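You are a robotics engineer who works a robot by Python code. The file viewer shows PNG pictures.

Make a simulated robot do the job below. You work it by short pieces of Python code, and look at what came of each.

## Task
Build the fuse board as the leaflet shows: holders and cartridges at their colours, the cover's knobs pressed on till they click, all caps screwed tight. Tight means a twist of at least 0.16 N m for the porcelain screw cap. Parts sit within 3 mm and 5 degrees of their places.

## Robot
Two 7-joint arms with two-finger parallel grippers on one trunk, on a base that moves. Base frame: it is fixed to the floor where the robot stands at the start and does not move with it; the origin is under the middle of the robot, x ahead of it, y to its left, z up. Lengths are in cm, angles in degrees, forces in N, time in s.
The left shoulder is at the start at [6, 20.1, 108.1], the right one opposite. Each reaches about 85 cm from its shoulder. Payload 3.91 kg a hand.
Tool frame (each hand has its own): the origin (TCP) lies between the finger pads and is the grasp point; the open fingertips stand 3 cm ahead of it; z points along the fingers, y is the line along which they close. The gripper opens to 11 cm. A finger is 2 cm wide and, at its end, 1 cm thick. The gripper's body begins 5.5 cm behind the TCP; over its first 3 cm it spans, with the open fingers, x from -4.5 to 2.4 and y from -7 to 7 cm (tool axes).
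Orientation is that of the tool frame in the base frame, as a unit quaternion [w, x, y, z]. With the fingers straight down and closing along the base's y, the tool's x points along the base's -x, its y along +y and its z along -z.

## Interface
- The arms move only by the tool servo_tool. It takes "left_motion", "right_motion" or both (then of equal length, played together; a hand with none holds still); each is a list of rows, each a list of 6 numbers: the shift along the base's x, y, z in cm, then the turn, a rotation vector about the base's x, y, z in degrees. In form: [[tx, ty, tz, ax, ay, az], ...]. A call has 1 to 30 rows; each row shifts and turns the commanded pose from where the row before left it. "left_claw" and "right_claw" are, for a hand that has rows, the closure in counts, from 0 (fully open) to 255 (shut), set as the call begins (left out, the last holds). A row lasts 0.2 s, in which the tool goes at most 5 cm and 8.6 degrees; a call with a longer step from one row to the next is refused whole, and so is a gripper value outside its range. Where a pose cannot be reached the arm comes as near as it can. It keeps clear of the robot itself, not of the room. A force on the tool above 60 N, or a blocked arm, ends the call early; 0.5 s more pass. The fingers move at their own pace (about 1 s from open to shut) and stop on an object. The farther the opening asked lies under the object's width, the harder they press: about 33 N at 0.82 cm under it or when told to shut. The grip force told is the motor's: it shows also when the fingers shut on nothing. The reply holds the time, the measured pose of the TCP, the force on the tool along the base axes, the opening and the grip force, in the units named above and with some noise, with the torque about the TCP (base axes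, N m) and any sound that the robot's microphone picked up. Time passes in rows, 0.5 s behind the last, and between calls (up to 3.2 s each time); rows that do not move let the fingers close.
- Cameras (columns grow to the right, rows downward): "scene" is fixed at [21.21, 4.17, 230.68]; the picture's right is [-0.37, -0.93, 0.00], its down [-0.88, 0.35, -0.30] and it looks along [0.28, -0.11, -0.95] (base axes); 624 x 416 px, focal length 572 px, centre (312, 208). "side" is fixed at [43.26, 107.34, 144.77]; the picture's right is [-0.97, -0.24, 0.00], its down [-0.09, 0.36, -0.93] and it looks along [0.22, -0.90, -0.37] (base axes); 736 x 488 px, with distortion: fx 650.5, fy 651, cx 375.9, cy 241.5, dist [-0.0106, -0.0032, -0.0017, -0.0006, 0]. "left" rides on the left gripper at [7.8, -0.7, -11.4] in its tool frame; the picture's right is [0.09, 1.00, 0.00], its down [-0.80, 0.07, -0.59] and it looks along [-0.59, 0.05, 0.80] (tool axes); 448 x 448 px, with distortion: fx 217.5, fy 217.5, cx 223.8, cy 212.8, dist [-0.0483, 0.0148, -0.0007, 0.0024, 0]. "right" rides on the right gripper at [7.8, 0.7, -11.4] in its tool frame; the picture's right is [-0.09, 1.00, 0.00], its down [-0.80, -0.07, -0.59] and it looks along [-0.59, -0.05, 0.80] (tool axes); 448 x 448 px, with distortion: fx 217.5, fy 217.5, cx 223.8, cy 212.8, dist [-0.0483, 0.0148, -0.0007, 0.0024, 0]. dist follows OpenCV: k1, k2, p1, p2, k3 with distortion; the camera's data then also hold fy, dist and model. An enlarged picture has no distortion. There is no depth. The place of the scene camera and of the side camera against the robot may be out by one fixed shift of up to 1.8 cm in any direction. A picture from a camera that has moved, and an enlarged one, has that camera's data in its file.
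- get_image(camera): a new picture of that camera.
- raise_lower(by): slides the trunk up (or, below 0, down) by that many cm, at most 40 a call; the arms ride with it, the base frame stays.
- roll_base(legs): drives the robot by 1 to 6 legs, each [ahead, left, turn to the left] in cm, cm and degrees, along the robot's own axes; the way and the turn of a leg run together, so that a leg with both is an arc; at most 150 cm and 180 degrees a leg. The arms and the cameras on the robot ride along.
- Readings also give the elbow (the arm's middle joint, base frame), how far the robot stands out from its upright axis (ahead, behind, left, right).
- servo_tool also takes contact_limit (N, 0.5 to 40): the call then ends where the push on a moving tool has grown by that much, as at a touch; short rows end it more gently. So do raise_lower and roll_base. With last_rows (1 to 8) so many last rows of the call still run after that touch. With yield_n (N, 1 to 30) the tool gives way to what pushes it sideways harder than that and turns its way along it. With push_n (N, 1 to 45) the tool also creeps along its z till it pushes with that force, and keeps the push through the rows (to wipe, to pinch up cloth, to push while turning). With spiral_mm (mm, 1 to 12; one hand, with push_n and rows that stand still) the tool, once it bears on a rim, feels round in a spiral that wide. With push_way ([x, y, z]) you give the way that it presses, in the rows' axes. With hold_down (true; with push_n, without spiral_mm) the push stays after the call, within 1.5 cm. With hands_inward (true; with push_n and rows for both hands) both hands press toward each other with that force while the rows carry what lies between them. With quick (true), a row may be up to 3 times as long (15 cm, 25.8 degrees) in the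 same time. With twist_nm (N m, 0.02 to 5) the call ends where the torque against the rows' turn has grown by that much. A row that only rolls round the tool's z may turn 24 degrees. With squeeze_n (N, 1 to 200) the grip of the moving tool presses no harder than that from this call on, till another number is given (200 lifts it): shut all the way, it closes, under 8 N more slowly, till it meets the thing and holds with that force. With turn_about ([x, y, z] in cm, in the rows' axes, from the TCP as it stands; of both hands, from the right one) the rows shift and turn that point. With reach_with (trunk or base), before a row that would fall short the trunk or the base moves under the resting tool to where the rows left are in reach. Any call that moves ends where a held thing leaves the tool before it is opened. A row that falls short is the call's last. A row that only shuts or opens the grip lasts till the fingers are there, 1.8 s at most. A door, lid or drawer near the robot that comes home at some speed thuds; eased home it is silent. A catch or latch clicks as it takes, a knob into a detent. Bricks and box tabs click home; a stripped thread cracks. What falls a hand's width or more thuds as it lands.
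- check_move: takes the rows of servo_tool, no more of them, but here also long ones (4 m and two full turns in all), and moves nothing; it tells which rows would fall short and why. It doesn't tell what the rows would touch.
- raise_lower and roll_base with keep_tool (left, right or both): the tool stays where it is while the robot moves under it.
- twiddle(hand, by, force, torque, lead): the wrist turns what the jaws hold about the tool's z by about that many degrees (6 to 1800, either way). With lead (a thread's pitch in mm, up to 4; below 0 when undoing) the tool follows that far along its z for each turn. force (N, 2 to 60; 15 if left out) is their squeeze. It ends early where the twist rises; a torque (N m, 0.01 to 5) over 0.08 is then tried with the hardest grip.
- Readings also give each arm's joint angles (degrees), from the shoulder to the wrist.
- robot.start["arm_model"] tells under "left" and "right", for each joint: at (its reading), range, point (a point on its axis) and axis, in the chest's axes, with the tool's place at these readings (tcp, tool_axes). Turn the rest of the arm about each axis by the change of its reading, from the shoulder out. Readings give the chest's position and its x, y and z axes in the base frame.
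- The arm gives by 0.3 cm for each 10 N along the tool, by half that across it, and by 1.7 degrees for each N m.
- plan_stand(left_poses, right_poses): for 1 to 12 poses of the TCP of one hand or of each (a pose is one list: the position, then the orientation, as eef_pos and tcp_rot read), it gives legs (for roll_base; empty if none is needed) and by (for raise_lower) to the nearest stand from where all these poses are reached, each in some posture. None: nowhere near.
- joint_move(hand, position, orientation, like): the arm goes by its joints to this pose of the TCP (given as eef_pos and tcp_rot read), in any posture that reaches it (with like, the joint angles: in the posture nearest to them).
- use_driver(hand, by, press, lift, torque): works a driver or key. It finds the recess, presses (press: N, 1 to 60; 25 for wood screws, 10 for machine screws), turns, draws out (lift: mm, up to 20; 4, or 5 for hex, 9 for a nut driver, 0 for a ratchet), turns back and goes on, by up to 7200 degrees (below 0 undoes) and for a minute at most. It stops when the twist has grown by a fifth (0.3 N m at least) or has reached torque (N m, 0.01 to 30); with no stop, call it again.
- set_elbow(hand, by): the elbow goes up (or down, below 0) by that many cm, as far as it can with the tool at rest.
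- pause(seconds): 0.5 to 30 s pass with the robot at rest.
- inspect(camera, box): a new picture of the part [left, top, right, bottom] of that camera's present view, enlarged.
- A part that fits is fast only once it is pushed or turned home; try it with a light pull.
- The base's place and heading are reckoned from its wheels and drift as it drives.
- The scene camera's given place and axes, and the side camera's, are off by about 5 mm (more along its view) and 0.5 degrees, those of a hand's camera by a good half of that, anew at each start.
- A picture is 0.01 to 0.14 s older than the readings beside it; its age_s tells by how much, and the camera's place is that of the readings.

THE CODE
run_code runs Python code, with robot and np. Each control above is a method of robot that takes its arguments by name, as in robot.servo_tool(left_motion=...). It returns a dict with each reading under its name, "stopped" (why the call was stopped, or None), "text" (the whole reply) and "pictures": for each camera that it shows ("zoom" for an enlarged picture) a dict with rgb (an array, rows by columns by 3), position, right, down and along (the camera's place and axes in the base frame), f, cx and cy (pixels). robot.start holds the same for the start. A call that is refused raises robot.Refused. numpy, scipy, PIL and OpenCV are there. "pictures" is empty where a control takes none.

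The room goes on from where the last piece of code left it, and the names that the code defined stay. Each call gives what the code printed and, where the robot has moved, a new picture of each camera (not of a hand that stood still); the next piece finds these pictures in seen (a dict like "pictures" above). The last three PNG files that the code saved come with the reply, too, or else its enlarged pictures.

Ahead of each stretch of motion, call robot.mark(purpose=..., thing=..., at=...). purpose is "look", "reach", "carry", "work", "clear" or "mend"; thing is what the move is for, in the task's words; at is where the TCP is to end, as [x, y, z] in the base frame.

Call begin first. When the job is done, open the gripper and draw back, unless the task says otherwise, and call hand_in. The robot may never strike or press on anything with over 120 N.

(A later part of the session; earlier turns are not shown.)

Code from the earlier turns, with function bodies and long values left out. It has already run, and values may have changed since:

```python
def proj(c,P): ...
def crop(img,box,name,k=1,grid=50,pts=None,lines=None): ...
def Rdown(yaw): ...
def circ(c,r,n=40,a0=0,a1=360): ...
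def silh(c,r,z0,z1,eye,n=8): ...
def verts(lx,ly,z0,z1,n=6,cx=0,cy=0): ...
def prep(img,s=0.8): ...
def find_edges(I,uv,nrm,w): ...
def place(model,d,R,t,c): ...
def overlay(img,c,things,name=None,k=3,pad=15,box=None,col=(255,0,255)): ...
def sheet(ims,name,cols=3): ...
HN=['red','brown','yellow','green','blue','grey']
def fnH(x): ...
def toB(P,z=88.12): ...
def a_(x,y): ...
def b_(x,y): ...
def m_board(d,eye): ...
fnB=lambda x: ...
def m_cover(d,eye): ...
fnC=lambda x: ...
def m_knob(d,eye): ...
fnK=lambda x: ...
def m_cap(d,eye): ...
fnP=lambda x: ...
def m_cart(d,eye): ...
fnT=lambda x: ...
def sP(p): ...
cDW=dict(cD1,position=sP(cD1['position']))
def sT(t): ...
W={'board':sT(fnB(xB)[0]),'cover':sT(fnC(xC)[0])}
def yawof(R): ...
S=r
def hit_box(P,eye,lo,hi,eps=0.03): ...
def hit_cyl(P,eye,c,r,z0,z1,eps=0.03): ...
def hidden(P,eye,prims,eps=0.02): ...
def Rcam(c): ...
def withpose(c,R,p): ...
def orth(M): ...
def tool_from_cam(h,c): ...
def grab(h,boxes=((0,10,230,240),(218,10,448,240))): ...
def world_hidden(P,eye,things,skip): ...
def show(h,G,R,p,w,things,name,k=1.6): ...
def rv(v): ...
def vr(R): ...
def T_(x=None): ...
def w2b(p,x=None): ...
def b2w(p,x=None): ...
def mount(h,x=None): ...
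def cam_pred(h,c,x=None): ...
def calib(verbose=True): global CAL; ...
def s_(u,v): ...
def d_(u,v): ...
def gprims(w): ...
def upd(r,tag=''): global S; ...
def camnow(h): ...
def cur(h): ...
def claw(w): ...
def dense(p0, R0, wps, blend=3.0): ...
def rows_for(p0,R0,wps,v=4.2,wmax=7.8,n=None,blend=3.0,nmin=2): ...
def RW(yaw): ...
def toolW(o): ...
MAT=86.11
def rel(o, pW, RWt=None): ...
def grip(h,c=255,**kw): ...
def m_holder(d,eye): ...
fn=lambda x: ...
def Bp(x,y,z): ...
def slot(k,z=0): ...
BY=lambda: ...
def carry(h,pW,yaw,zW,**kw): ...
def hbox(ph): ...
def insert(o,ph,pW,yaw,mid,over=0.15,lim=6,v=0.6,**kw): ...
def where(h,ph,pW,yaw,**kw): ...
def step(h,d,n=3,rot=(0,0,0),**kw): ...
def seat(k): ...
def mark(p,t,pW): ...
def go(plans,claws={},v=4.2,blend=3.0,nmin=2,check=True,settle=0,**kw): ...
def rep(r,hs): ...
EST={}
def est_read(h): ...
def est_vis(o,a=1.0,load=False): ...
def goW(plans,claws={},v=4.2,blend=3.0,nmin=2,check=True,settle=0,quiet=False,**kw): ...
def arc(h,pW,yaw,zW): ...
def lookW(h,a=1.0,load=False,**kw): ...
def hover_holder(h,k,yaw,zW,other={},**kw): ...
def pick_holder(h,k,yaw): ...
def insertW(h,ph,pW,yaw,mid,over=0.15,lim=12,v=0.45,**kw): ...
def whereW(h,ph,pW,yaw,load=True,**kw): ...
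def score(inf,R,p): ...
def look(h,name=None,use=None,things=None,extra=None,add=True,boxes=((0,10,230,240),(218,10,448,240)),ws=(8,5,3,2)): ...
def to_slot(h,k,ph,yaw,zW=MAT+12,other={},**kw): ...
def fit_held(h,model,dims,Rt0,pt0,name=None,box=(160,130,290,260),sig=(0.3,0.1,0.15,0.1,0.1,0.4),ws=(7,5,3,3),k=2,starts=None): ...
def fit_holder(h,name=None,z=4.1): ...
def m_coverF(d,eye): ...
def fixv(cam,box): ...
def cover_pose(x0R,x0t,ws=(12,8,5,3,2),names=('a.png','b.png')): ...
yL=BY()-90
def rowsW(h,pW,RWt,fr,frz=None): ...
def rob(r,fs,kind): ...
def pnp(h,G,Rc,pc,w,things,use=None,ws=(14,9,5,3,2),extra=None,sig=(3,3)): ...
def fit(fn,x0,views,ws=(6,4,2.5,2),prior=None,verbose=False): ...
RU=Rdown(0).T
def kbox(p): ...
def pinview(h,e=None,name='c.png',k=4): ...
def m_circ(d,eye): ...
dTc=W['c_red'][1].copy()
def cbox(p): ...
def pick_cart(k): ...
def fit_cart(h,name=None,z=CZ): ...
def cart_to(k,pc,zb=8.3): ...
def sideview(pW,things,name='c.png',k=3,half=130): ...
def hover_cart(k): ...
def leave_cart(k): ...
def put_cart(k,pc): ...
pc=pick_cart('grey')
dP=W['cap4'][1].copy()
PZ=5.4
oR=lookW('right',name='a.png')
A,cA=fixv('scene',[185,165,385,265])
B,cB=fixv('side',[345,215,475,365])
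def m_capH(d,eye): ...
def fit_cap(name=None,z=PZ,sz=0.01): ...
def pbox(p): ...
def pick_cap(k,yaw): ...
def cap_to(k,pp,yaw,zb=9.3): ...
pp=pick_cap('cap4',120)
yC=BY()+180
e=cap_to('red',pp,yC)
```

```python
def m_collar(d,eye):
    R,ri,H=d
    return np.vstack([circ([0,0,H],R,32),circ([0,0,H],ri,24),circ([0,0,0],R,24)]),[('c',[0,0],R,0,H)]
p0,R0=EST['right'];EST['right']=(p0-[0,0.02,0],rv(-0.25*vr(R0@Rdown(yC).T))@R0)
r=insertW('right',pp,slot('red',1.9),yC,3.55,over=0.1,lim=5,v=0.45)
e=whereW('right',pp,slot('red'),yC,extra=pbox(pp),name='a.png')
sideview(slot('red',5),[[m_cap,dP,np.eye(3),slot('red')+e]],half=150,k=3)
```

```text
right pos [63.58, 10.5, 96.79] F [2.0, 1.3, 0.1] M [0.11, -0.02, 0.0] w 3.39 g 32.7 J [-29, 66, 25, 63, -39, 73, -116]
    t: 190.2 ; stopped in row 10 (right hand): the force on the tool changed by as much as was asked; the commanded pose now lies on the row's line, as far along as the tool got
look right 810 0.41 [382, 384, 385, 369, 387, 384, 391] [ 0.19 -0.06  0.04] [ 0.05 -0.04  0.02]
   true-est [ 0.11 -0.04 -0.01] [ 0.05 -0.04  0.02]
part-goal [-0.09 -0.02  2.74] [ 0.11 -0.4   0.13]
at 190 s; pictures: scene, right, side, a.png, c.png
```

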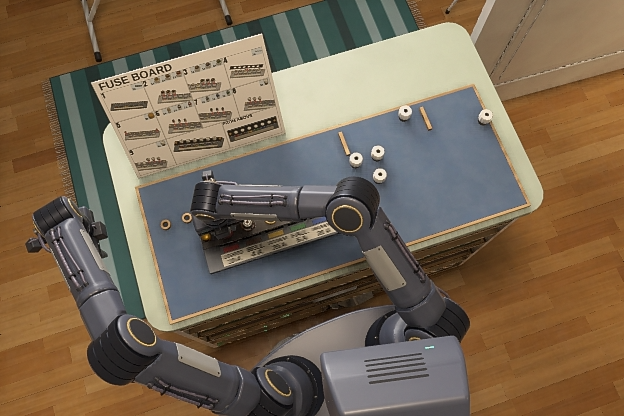

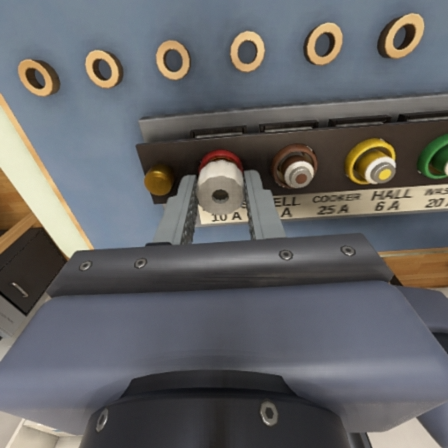

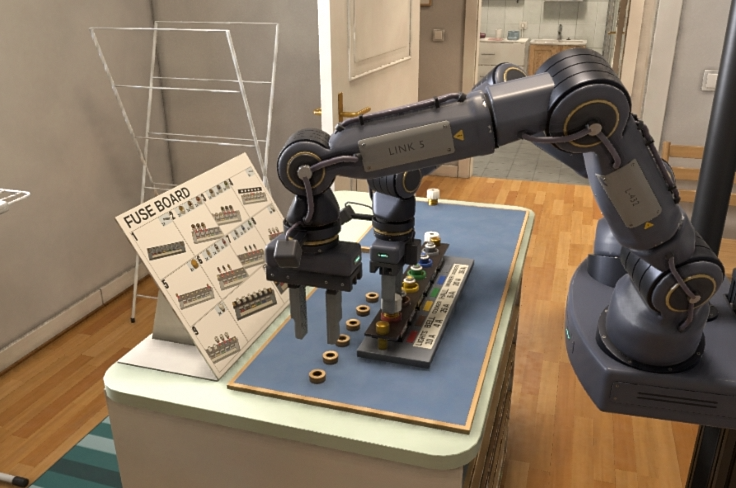

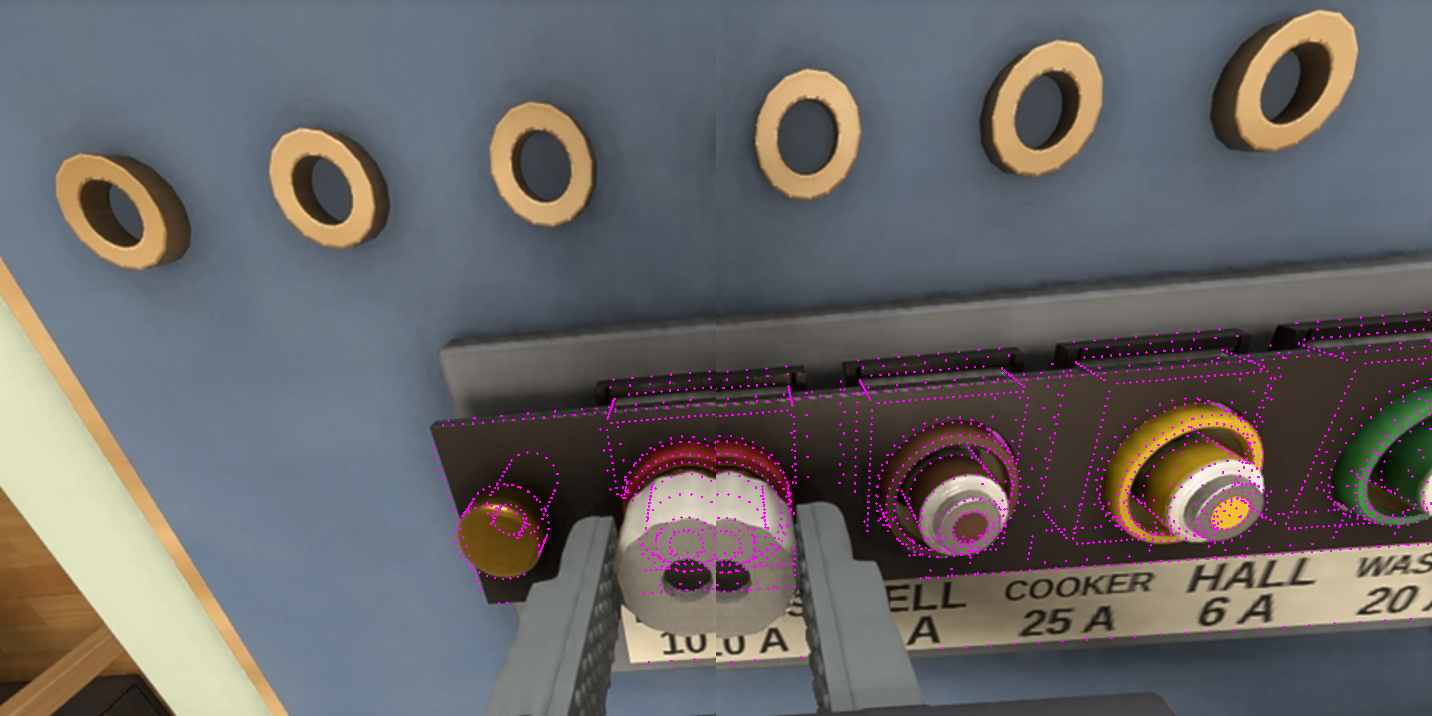

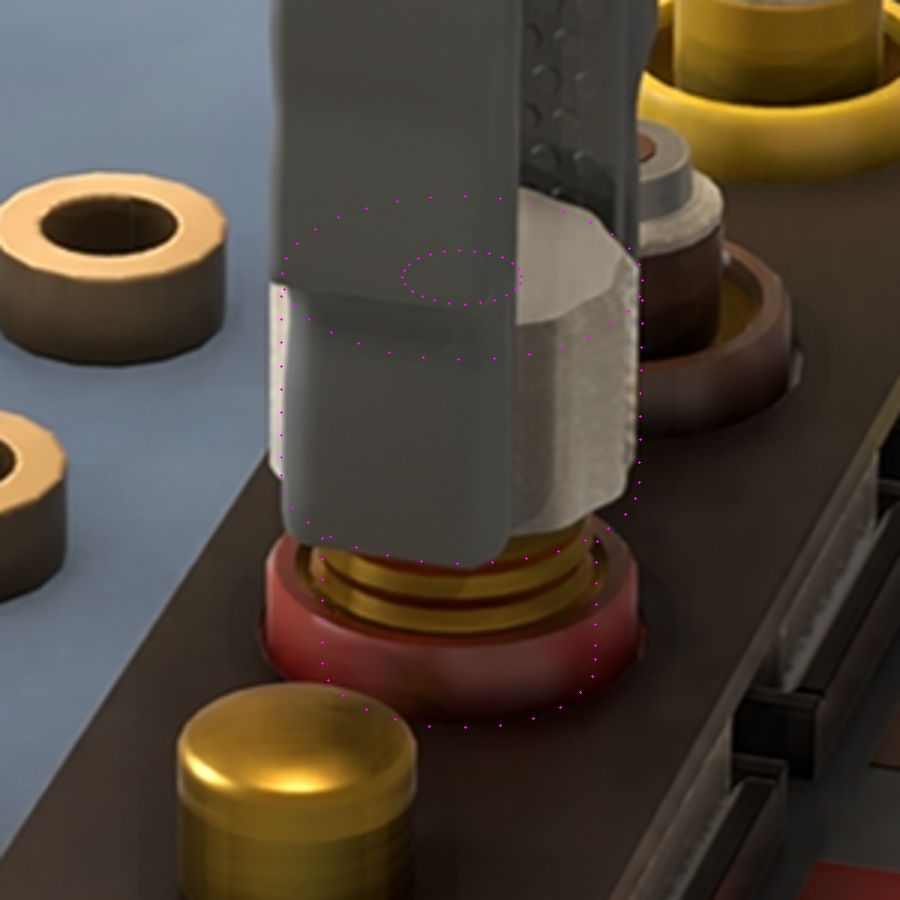

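```python
pp2=fit_cap('b.png',5.4,0.1)
mark('work','screw cap',slot('red',2.5+5.4))
def yawnow(): 
    R=T_()[0].T@cur('right')[1];return np.degrees(np.arctan2(-R[0,1],R[1,1]))
def turn(deg,rate,**kw):
    n=int(np.ceil(abs(deg)/rate));ax=cur('right')[1][:,2];ax=T_()[0]@np.array([0,0,-1.])
    j0=S['right_joint angles'][6];y0=yawnow();z0=b2w(cur('right')[0])[2]
    r=upd(robot.servo_tool(right_motion=[[0,0,0]+[round(float(v),4) for v in ax*deg/n]]*n,**kw));rep(r,['right'])
    d=(y0-yawnow()-(S['right_joint angles'][6]-j0)+180)%360-180+(S['right_joint angles'][6]-j0)
    print('   turned',round(d,1),'dz',round(b2w(cur('right')[0])[2]-z0,2));est_read('right');return r,d
r,d=turn(270,12,push_n=3,twist_nm=0.1)
o=lookW('right',load=True,extra=pbox(pp),name='a.png');print((toolW(o)[0]-slot('red')).round(2))
def capz(k,name='c.png',z0=2.5):
    u=proj(cDW,slot(k,5))[0]/6+[220,175]
    A,cA=fixv('side',[int(u[0])-61,int(u[1])-41,int(u[0])+61,int(u[1])+40]);uu=proj(cA,slot(k,5))[0]
    return overlay(A,cA,[[m_cap,dP,np.eye(3),slot(k,z0)]],name,k=3,box=[uu[0]-150,uu[1]-150,uu[0]+150,uu[1]+150])
capz('red')
```

```text
held [ 0.04 -0.01 -0.05 -0.01  0.04 -0.  ] 92 0.53 [51, 51, 51]
in hand [ 0.04 -0.01  5.35]
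right pos [63.46, 10.36, 96.63] F [2.8, 2.0, 1.4] M [0.12, -0.03, 0.02] w 3.39 g 33.1 J [-56, 67, -30, 63, 13, 67, 127]
    t: 195.3
   turned 270.5 dz -0.17
look right 319 0.3 [137, 137, 156, 138, 151, 131, 132] [ 0.01  0.03 -0.01] [ 0.01 -0.01  0.  ]
   true-est [ 0.08  0.08 -0.07] [ 0.01 -0.01  0.  ]
[-0.06 -0.05  8.02]
at 195 s; pictures: scene, right, side, b.png, a.png, c.png
```

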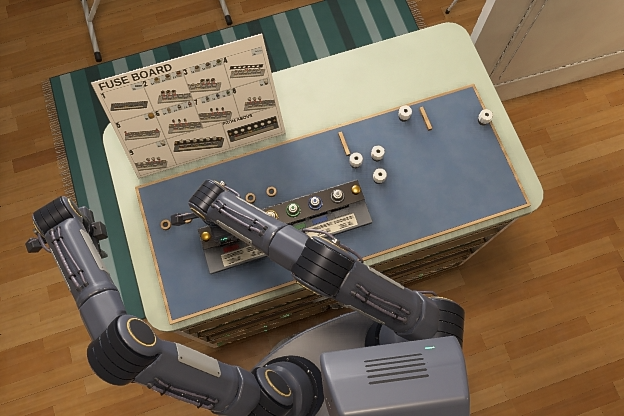

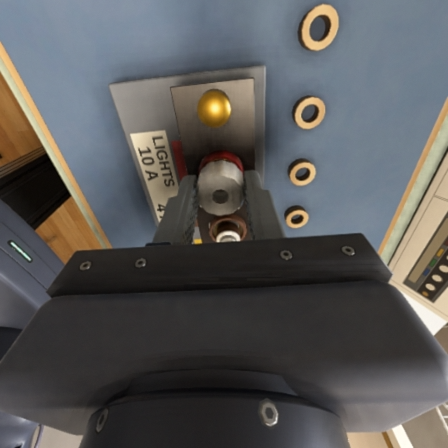

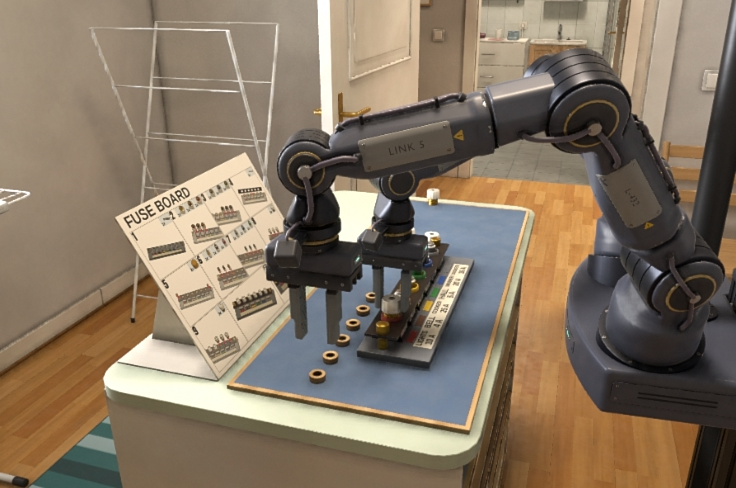

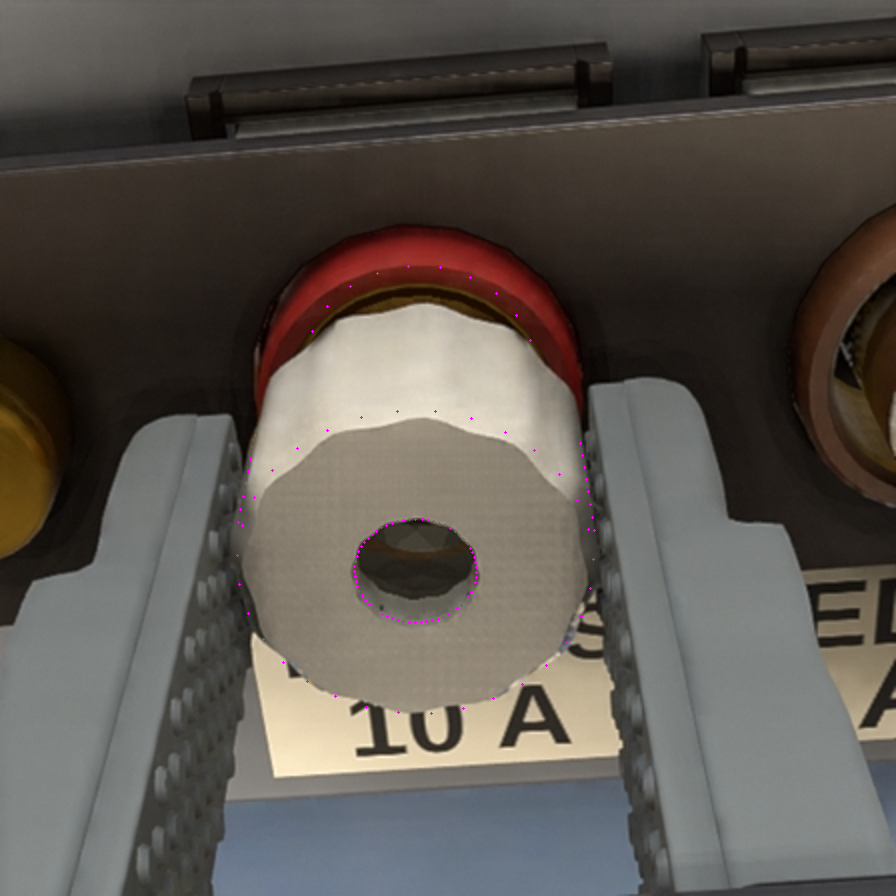

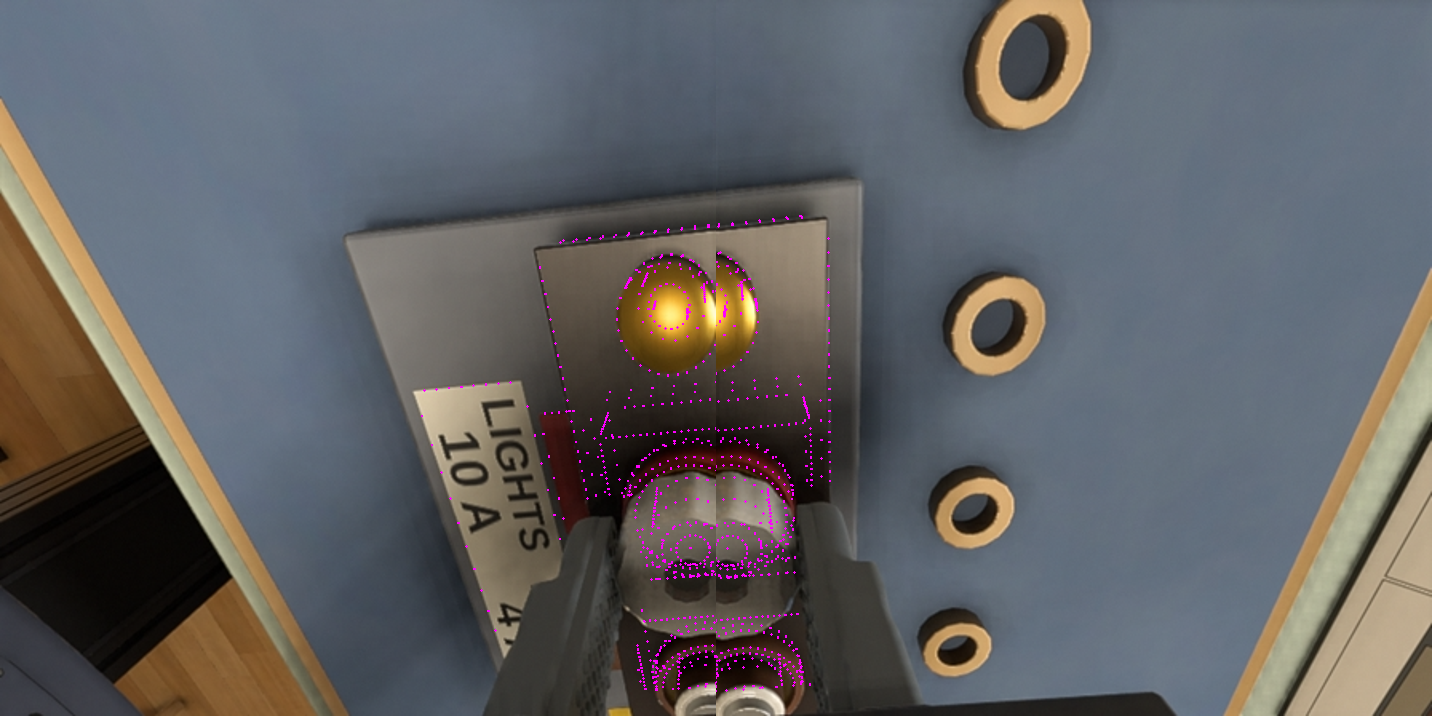

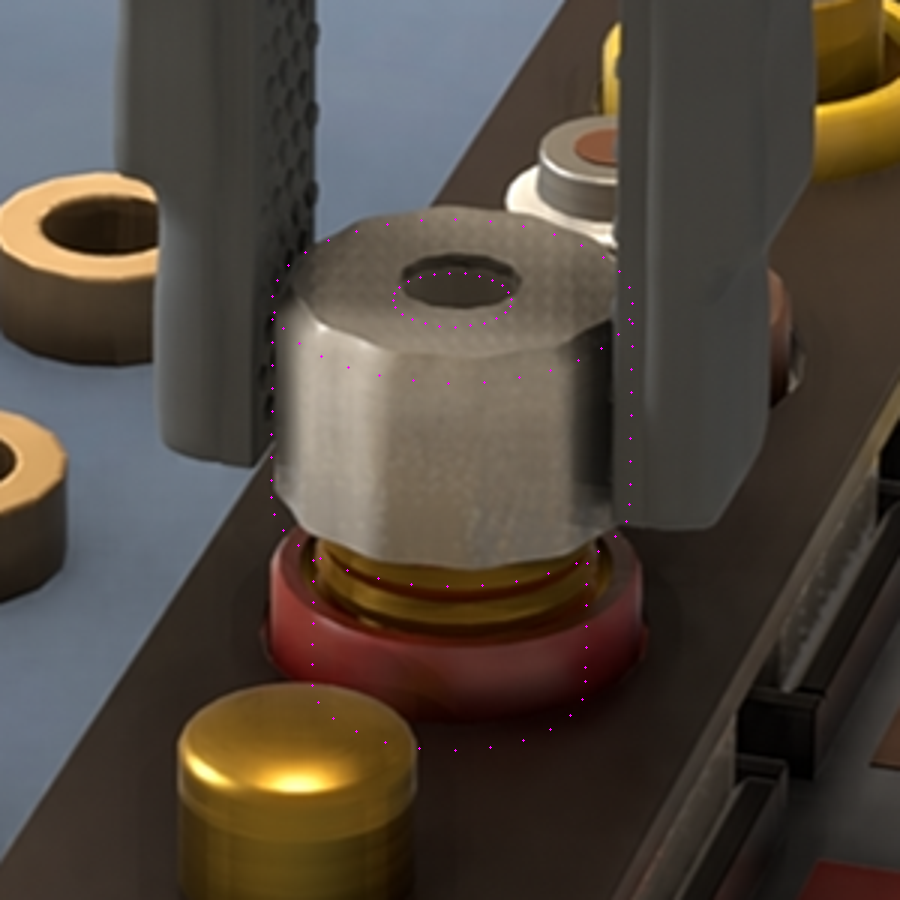

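```python
r=upd(robot.twiddle(hand='right',by=1080,force=15,torque=0.22,lead=3.3));print(r['text'])
est_read('right');print(yawnow())
o=lookW('right',name='a.png');print((toolW(o)[0]-slot('red')).round(2))
capz('red',z0=2.0)
```

```text
t: 261.1
left_eef_pos: [67.58, 37.9, 105.68]
left_tcp_rot: [0.0, 0.732, 0.682, -0.003]
left_wrist_force: [0.3, 0.7, 0.5]
left_mean force: [0.33, 0.16, 0.24]
left_torque: [-0.02, -0.01, 0.0]
left_grip_width: 3.39
left_grasp_force: 0.0
left_joint angles: [21.3, 30.5, 4.8, 67.1, -22.0, 77.3, -107.2]
left_elbow: [37.49, 31.16, 133.6]
right_eef_pos: [63.69, 10.48, 95.81]
right_tcp_rot: [-0.004, -0.396, 0.918, -0.001]
right_wrist_force: [0.7, 0.7, 0.0]
right_mean force: [-0.38, -0.76, -0.2]
right_torque: [0.02, -0.01, 0.0]
right_grip_width: 5.25
right_grasp_force: 0.0
right_joint angles: [-40.0, 65.0, 1.9, 61.9, -18.0, 68.0, 3.2]
right_elbow: [45.17, -11.66, 128.4]
trunk travel left (down, up): [-52.5, 6.5]
robot x, y, heading: [15.6, -4.87, 0.1]
stands out: [57.6, 28.7, 53.4, 29.7]
chest position: [15.69, -4.84, 108.03]
chest axes: [[1.0, -0.0015, -0.0023], [0.0014, 1.0, -0.0015], [0.0023, 0.0015, 1.0]]
fingers rolled: 814.0
strokes: 7
stopped: the twist at the wrist rose to the torque asked for
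46.474825777678724
look right 709 0.45 [337, 337, 208, 333, 331, 338, 335] [-0.05  0.03 -0.1 ] [-0.01 -0.01  0.01]
   true-est [-0.08  0.02 -0.09] [-0.01 -0.01  0.01]
[-0.09 -0.06  7.25]
at 261 s; pictures: scene, right, side, a.png, c.png
```

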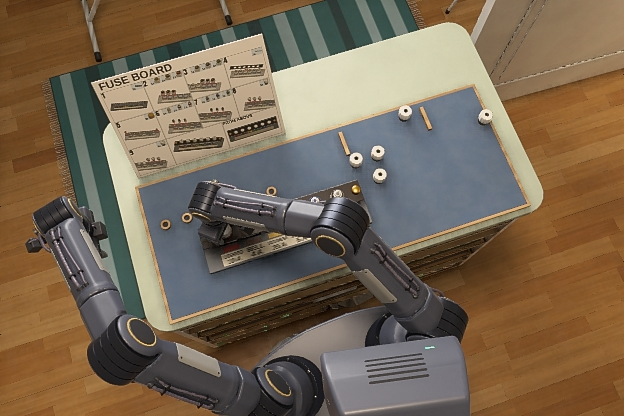

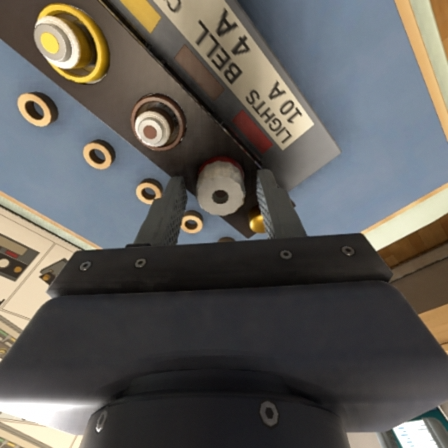

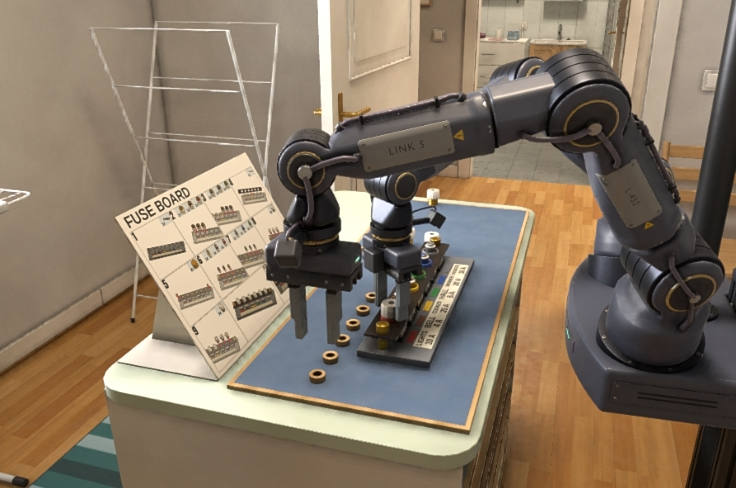

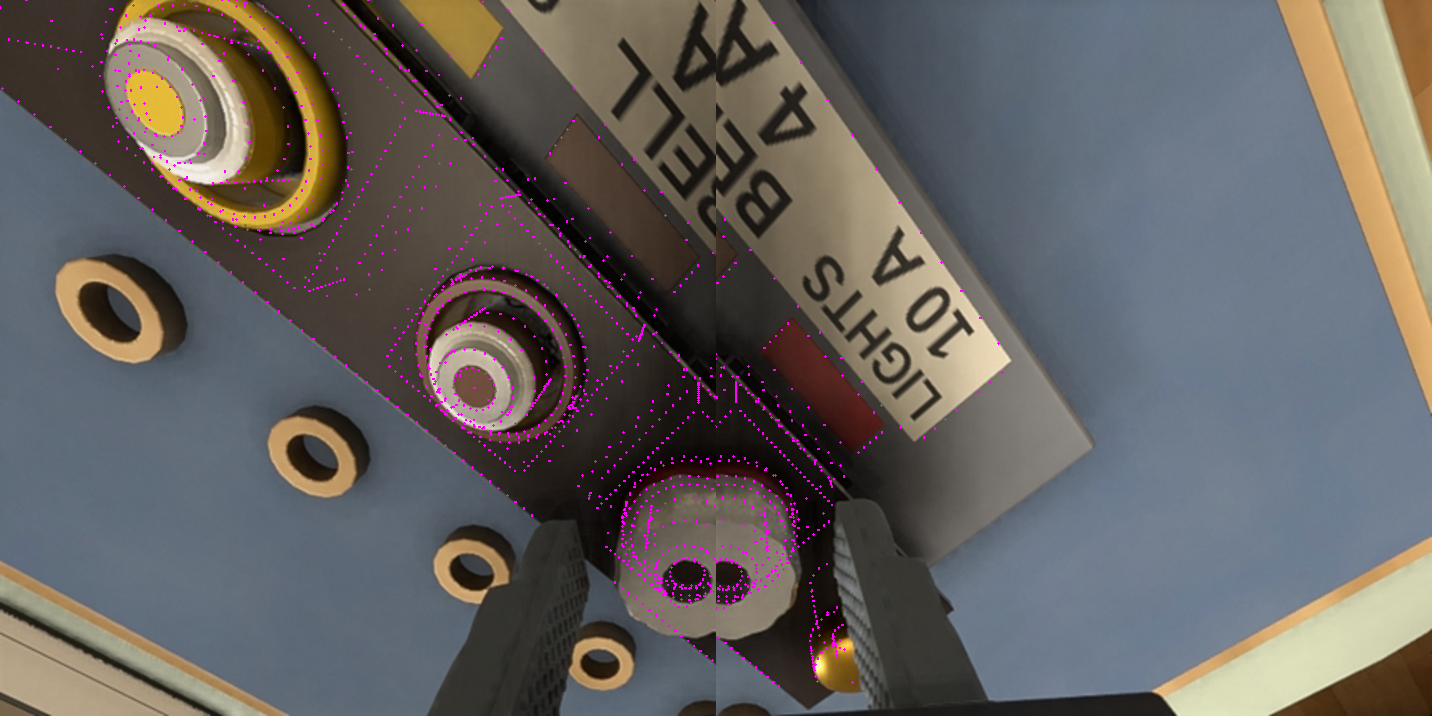

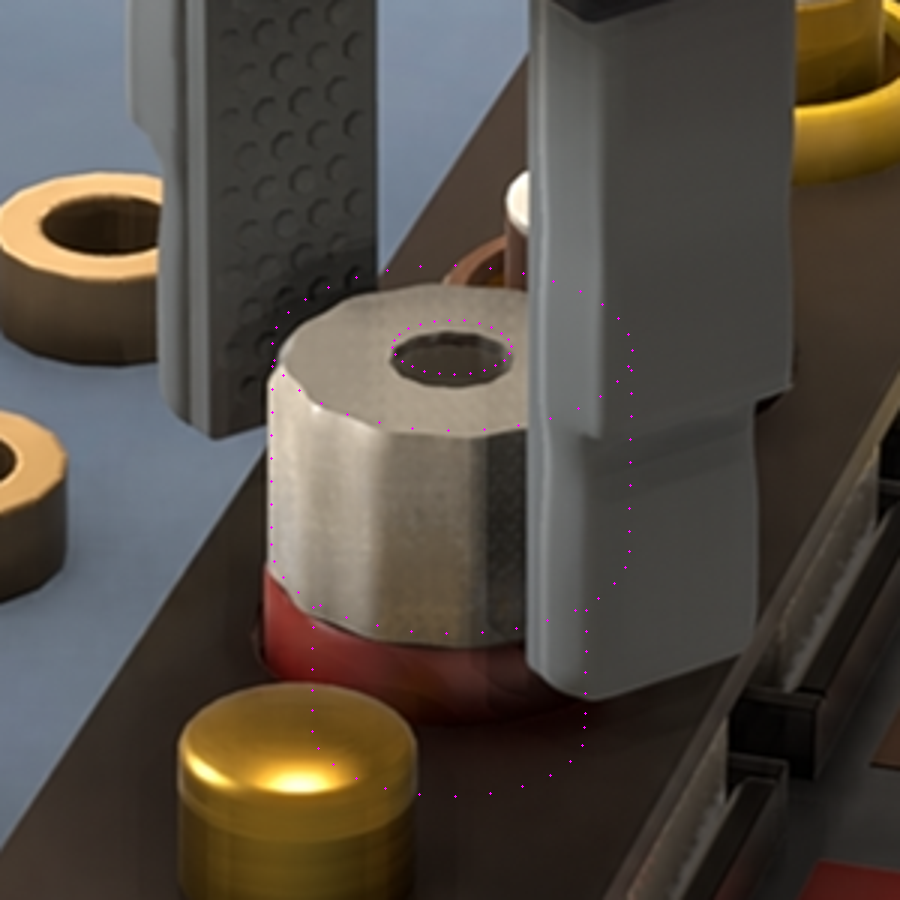

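```python
def capimg():
    A,cA=fixv('side',[330,270,452,351]);uu=proj(cA,slot('red',5))[0]
    return crop(A,[uu[0]-90,uu[1]-90,uu[0]+90,uu[1]+90],None,3.5,0)
im0=capimg()
grip('right')
m0=S['right_torque'][2];y0=yawnow()
r,d=turn(12,1.0,twist_nm=0.2)
Ms=[r['right_torque'][2]]
print(m0,Ms)
im1=capimg();sheet([im0,im1],'a.png',2)
```

```text
right pos [63.7, 10.47, 95.8] F [0.6, -1.2, -0.4] M [0.01, -0.02, -0.01] w 3.31 g 33.3 J [-40, 65, 2, 62, -18, 68, 3]
    t: 262.3
right pos [63.69, 10.46, 95.8] F [1.5, -0.3, 0.1] M [-0.04, 0.04, 0.07] w 3.31 g 33.2 J [-40, 65, 1, 62, -18, 68, 5]
    t: 263.6 ; stopped in row 5 (right hand): the torque grew by the amount asked; the commanded pose is now the measured one
   turned 2.5 dz -0.09
-0.01 [0.07]
at 264 s; pictures: scene, right, side, a.png
```

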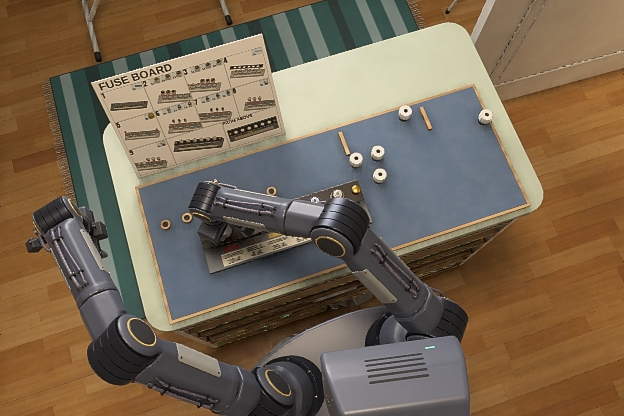

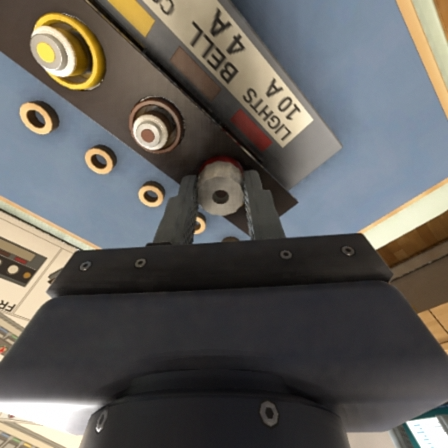

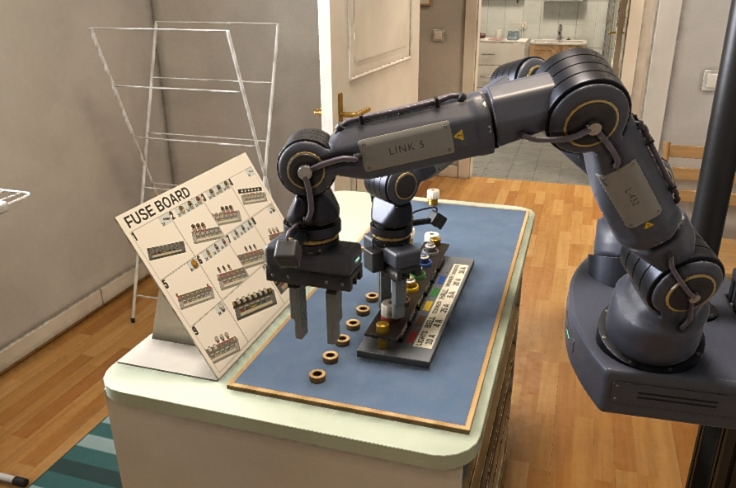

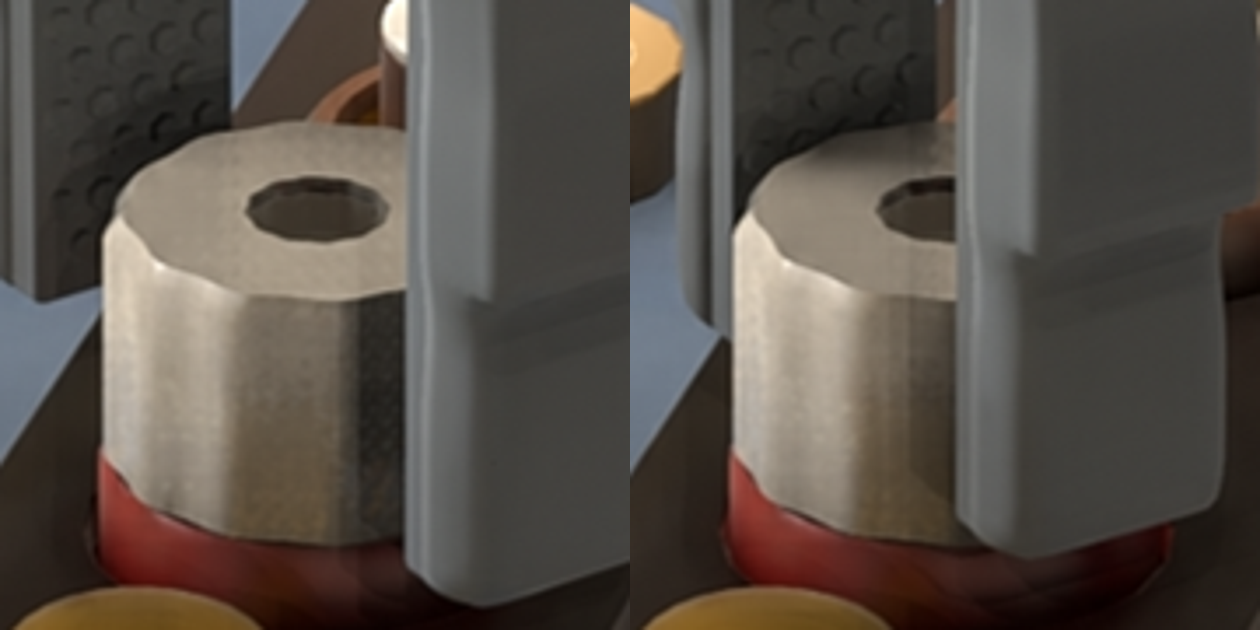

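```python
def leave_cap(k,opened=True):
    mark('clear','screw cap',slot(k,11))
    if not opened: grip('right',claw(4.8))
    W['s_'+k]=[m_cap,dP,np.eye(3),slot(k,1.88)];W.pop('c_'+k,None)
    est_read('right');return lookW('right')
def hover_cap(k,yaw):
    mark('reach','screw cap',W[k][3]+[0,0,PZ])
    goW({'right':arc('right',W[k][3]+[0,0,8.3],yaw,MAT+12.8)},blend=1.5,settle=1,claws={'right':claw(4.8)})
    o=lookW('right',0.8);d=toolW(o)[0]-W[k][3];print(d.round(2));assert np.hypot(*d[:2])<0.5
leave_cap('red',False);hover_cap('cap5',110);pp=pick_cap('cap5',110)
e=cap_to('brown',pp,yC)
sideview(slot('brown',7),[[m_cap,dP,np.eye(3),slot('brown')+e],W['c_brown'],W['s_red']],half=170,k=2.7)
```

```text
right pos [63.74, 10.51, 95.81] F [0.6, 0.8, 0.0] M [0.01, 0.0, -0.01] w 4.82 g 0.0 J [-40, 64, 2, 63, -18, 67, 5]
    t: 264.4
look right 742 0.41 [390, 390, 394, 388, 391, 392, 395] [-0.07  0.04 -0.04] [0.01 0.03 0.01]
   true-est [-0.12 -0.01 -0.01] [0.01 0.03 0.01]
right pos [78.19, -46.11, 95.18] F [-0.1, -0.7, 0.3] M [0.02, 0.02, 0.01] w 4.82 g 0.0 J [20, 56, 10, 42, -28, 78, -120]
    t: 268.8
look right 102 0.25 [68, 68, 67, 67, 68, 63, 64] [-0.02  0.03 -0.27] [-0. -0.  0.]
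   true-est [ 0.35  0.14 -0.23] [ 0.   -0.11 -0.26]
[0.35 0.14 8.07]
right pos [77.74, -46.27, 92.36] F [0.4, 0.4, -0.6] M [0.01, -0.02, 0.01] w 4.82 g 0.1 J [22, 57, 10, 45, -29, 74, -120]
    t: 270.1
look right 100 0.38 [48, 48, 47, 47, 48, 47, 48] [ 0.07  0.1  -0.11] [-0.01 -0.    0.  ]
   true-est [-0.06 -0.04 -0.03] [-0.05  0.03  0.15]
tool-cap [-0.06 -0.04  5.37]
right pos [77.78, -46.24, 92.38] F [0.1, 0.5, 0.0] M [-0.03, 0.01, 0.0] w 3.38 g 33.4 J [22, 58, 10, 44, -29, 74, -120]
    t: 271.1
held [ 0.01 -0.    0.    0.03 -0.1  -0.  ] 84 0.61 [45, 45, 45]
in hand [ 0.01 -0.    5.37]
right pos [63.24, 4.38, 100.06] F [-0.2, 0.8, -1.0] M [0.0, 0.01, 0.0] w 3.38 g 32.8 J [-24, 56, 25, 73, -38, 73, -119]
    t: 275.8
look right 1161 0.36 [640, 640, 642, 629, 468, 631, 641] [ 0.13 -0.03  0.09] [ 0.01 -0.05 -0.05]
   true-est [ 0.06 -0.15  0.17] [ 0.1  -0.08  0.14]
part-goal [ 0.06 -0.14  6.17] [ 0.1  -0.08  0.14]
at 276 s; pictures: scene, right, side, b.png, a.png, c.png
```

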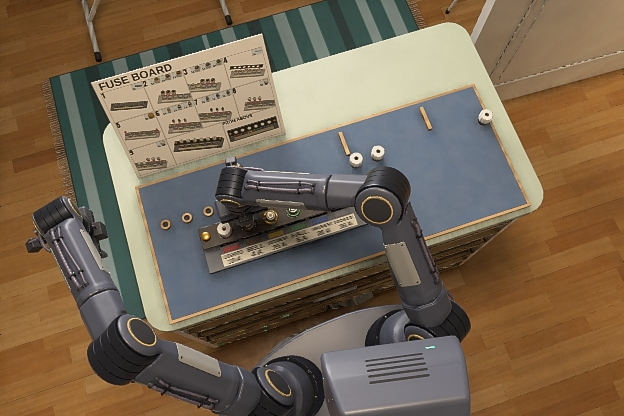

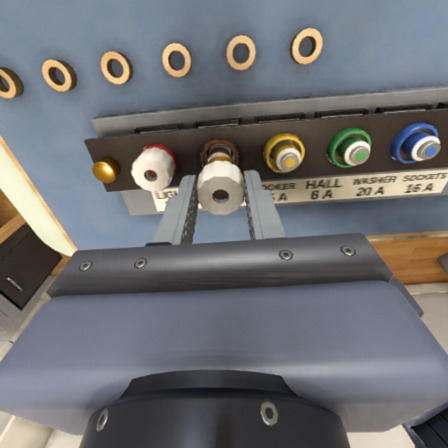

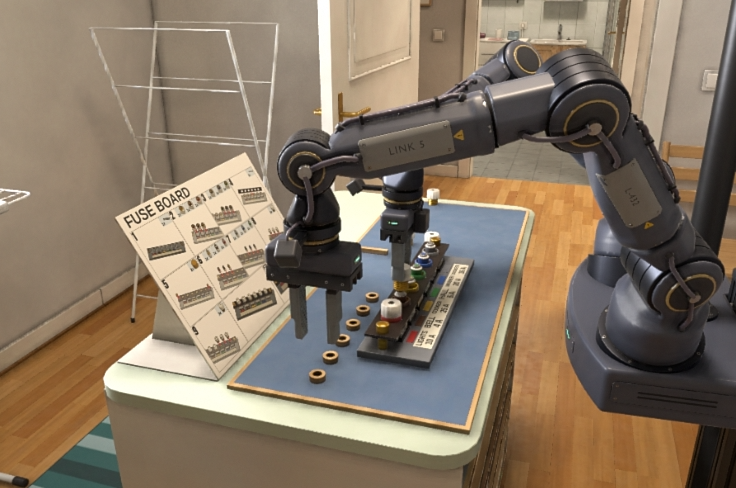

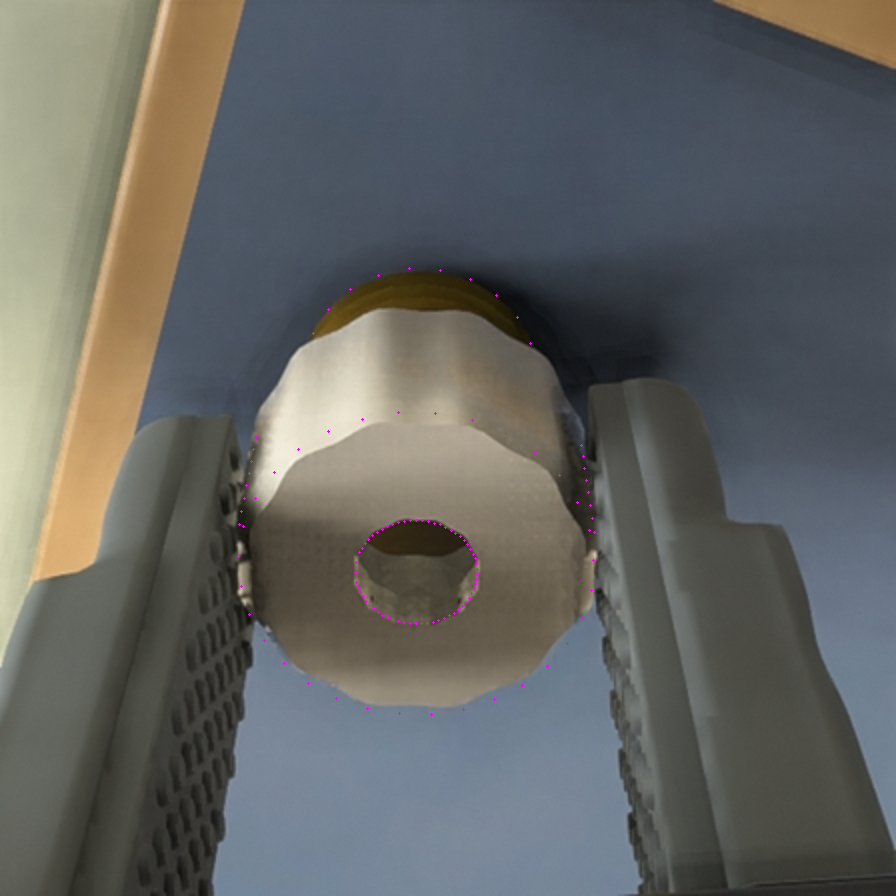

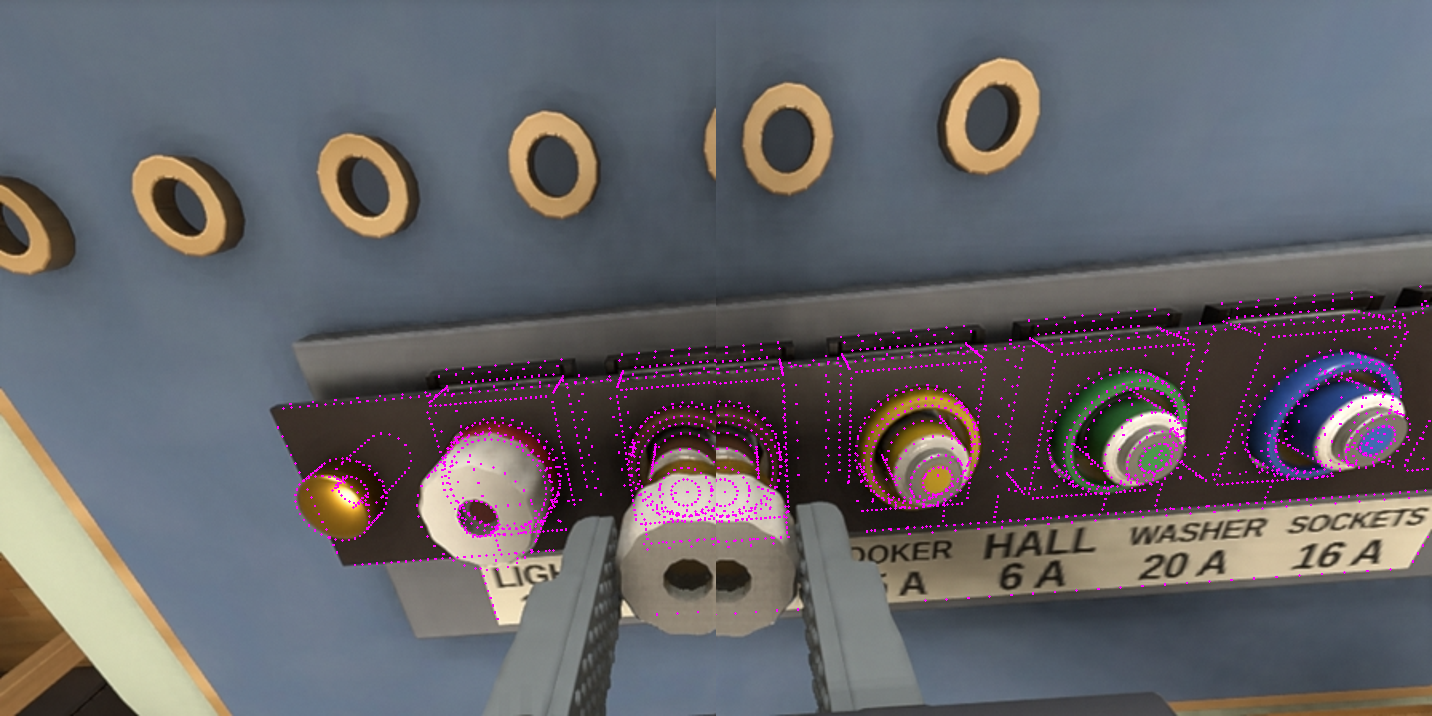

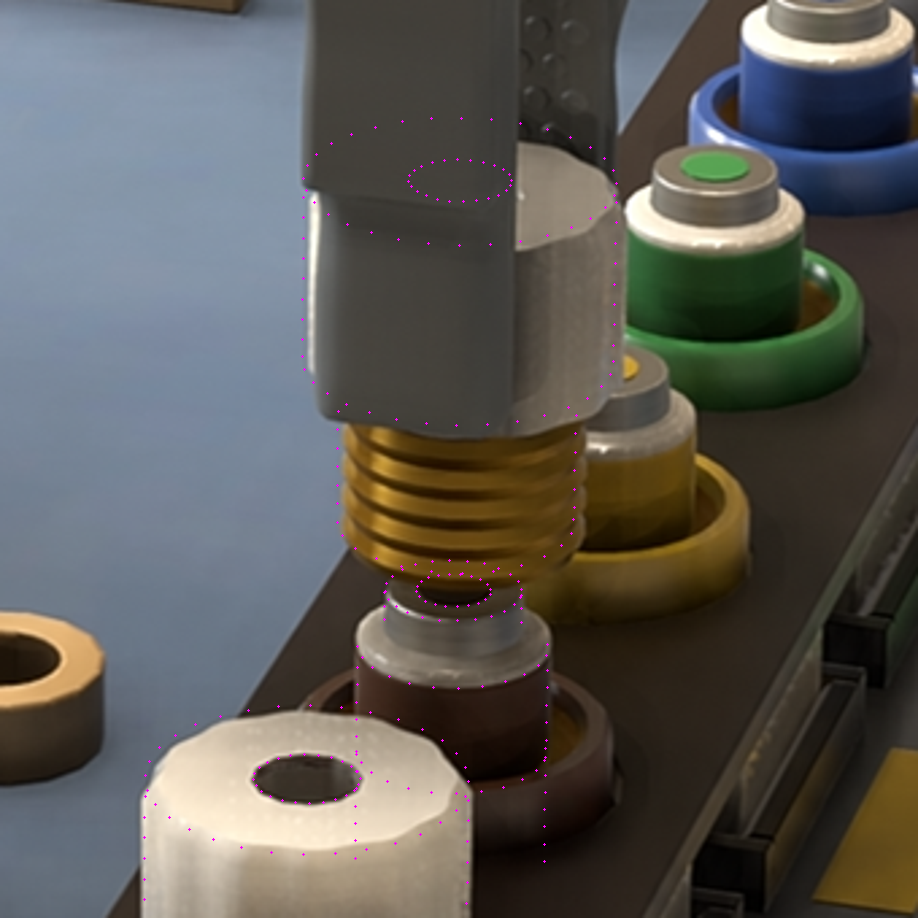

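```python
def m_thread(d,eye):
    R,H,h,r,ri=d
    E=np.vstack([silh([0,0],r+0.0,0.25,h-0.3,eye,24),silh([0,0],R,h+0.2,H-0.4,eye,10)])
    return E,[]
def cap_refine(k,pp,e,name='c.png'):
    P=slot(k)+e;u=proj(cDW,P+[0,0,1])[0]/6+[220,175]
    A,cA=fixv('side',[int(u[0])-61,int(u[1])-41,int(u[0])+61,int(u[1])+40]);uu=proj(cA,P)[0]
    R=EST['right'][1];dv=np.array([-7.8,0,11.4+pp[2]-4.1]);dv/=-dv[0]   # along the hand camera's ray
    fn=lambda x:[(m_thread,dP,np.eye(3),P+R@dv*x[0])]
    x,inf=fit(fn,[1e-4],[(prep(A),cA,None)],ws=(5,4,3),prior=lambda x:x/0.2)
    p2=pp+dv*x[0];e2=e+R@dv*x[0];print('refined',p2.round(2),e2.round(2))
    overlay(A,cA,[[m_cap,dP,np.eye(3),slot(k)+e2]],name,k=2.7,box=[uu[0]-150,uu[1]-190,uu[0]+150,uu[1]+110]);return p2,e2
pp,e=cap_refine('brown',pp,e,'a.png')
def cap_down(k,pp):
    r=insertW('right',pp,slot(k,2.85),yC,2.6,over=0.3,lim=5,v=0.5)
    e=whereW('right',pp,slot(k),yC,extra=pbox(pp));return e
assert abs(pp[0]+0.06)<0.07
e=cap_down('brown',pp)
capz('brown',z0=2.9)
```

```text
refined [-0.12 -0.    5.58] [-0.06 -0.13  5.96]
right pos [63.2, 4.55, 97.02] F [1.2, -0.3, -0.1] M [-0.05, 0.0, -0.02] w 3.38 g 32.5 J [-23, 58, 24, 74, -39, 69, -118]
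    t: 278.3 ; stopped in row 9 (right hand): the force on the tool changed by as much as was asked; the commanded pose now lies on the row's line, as far along as the tool got
look right 988 0.38 [527, 527, 525, 512, 525, 523, 527] [ 0.13 -0.09 -0.04] [ 0.03 -0.03 -0.09]
   true-est [ 0.15 -0.02 -0.06] [ 0.03 -0.03 -0.09]
part-goal [-0.02  0.04  2.87] [-0.04 -0.2   0.17]
at 278 s; pictures: scene, right, side, a.png, c.png
```

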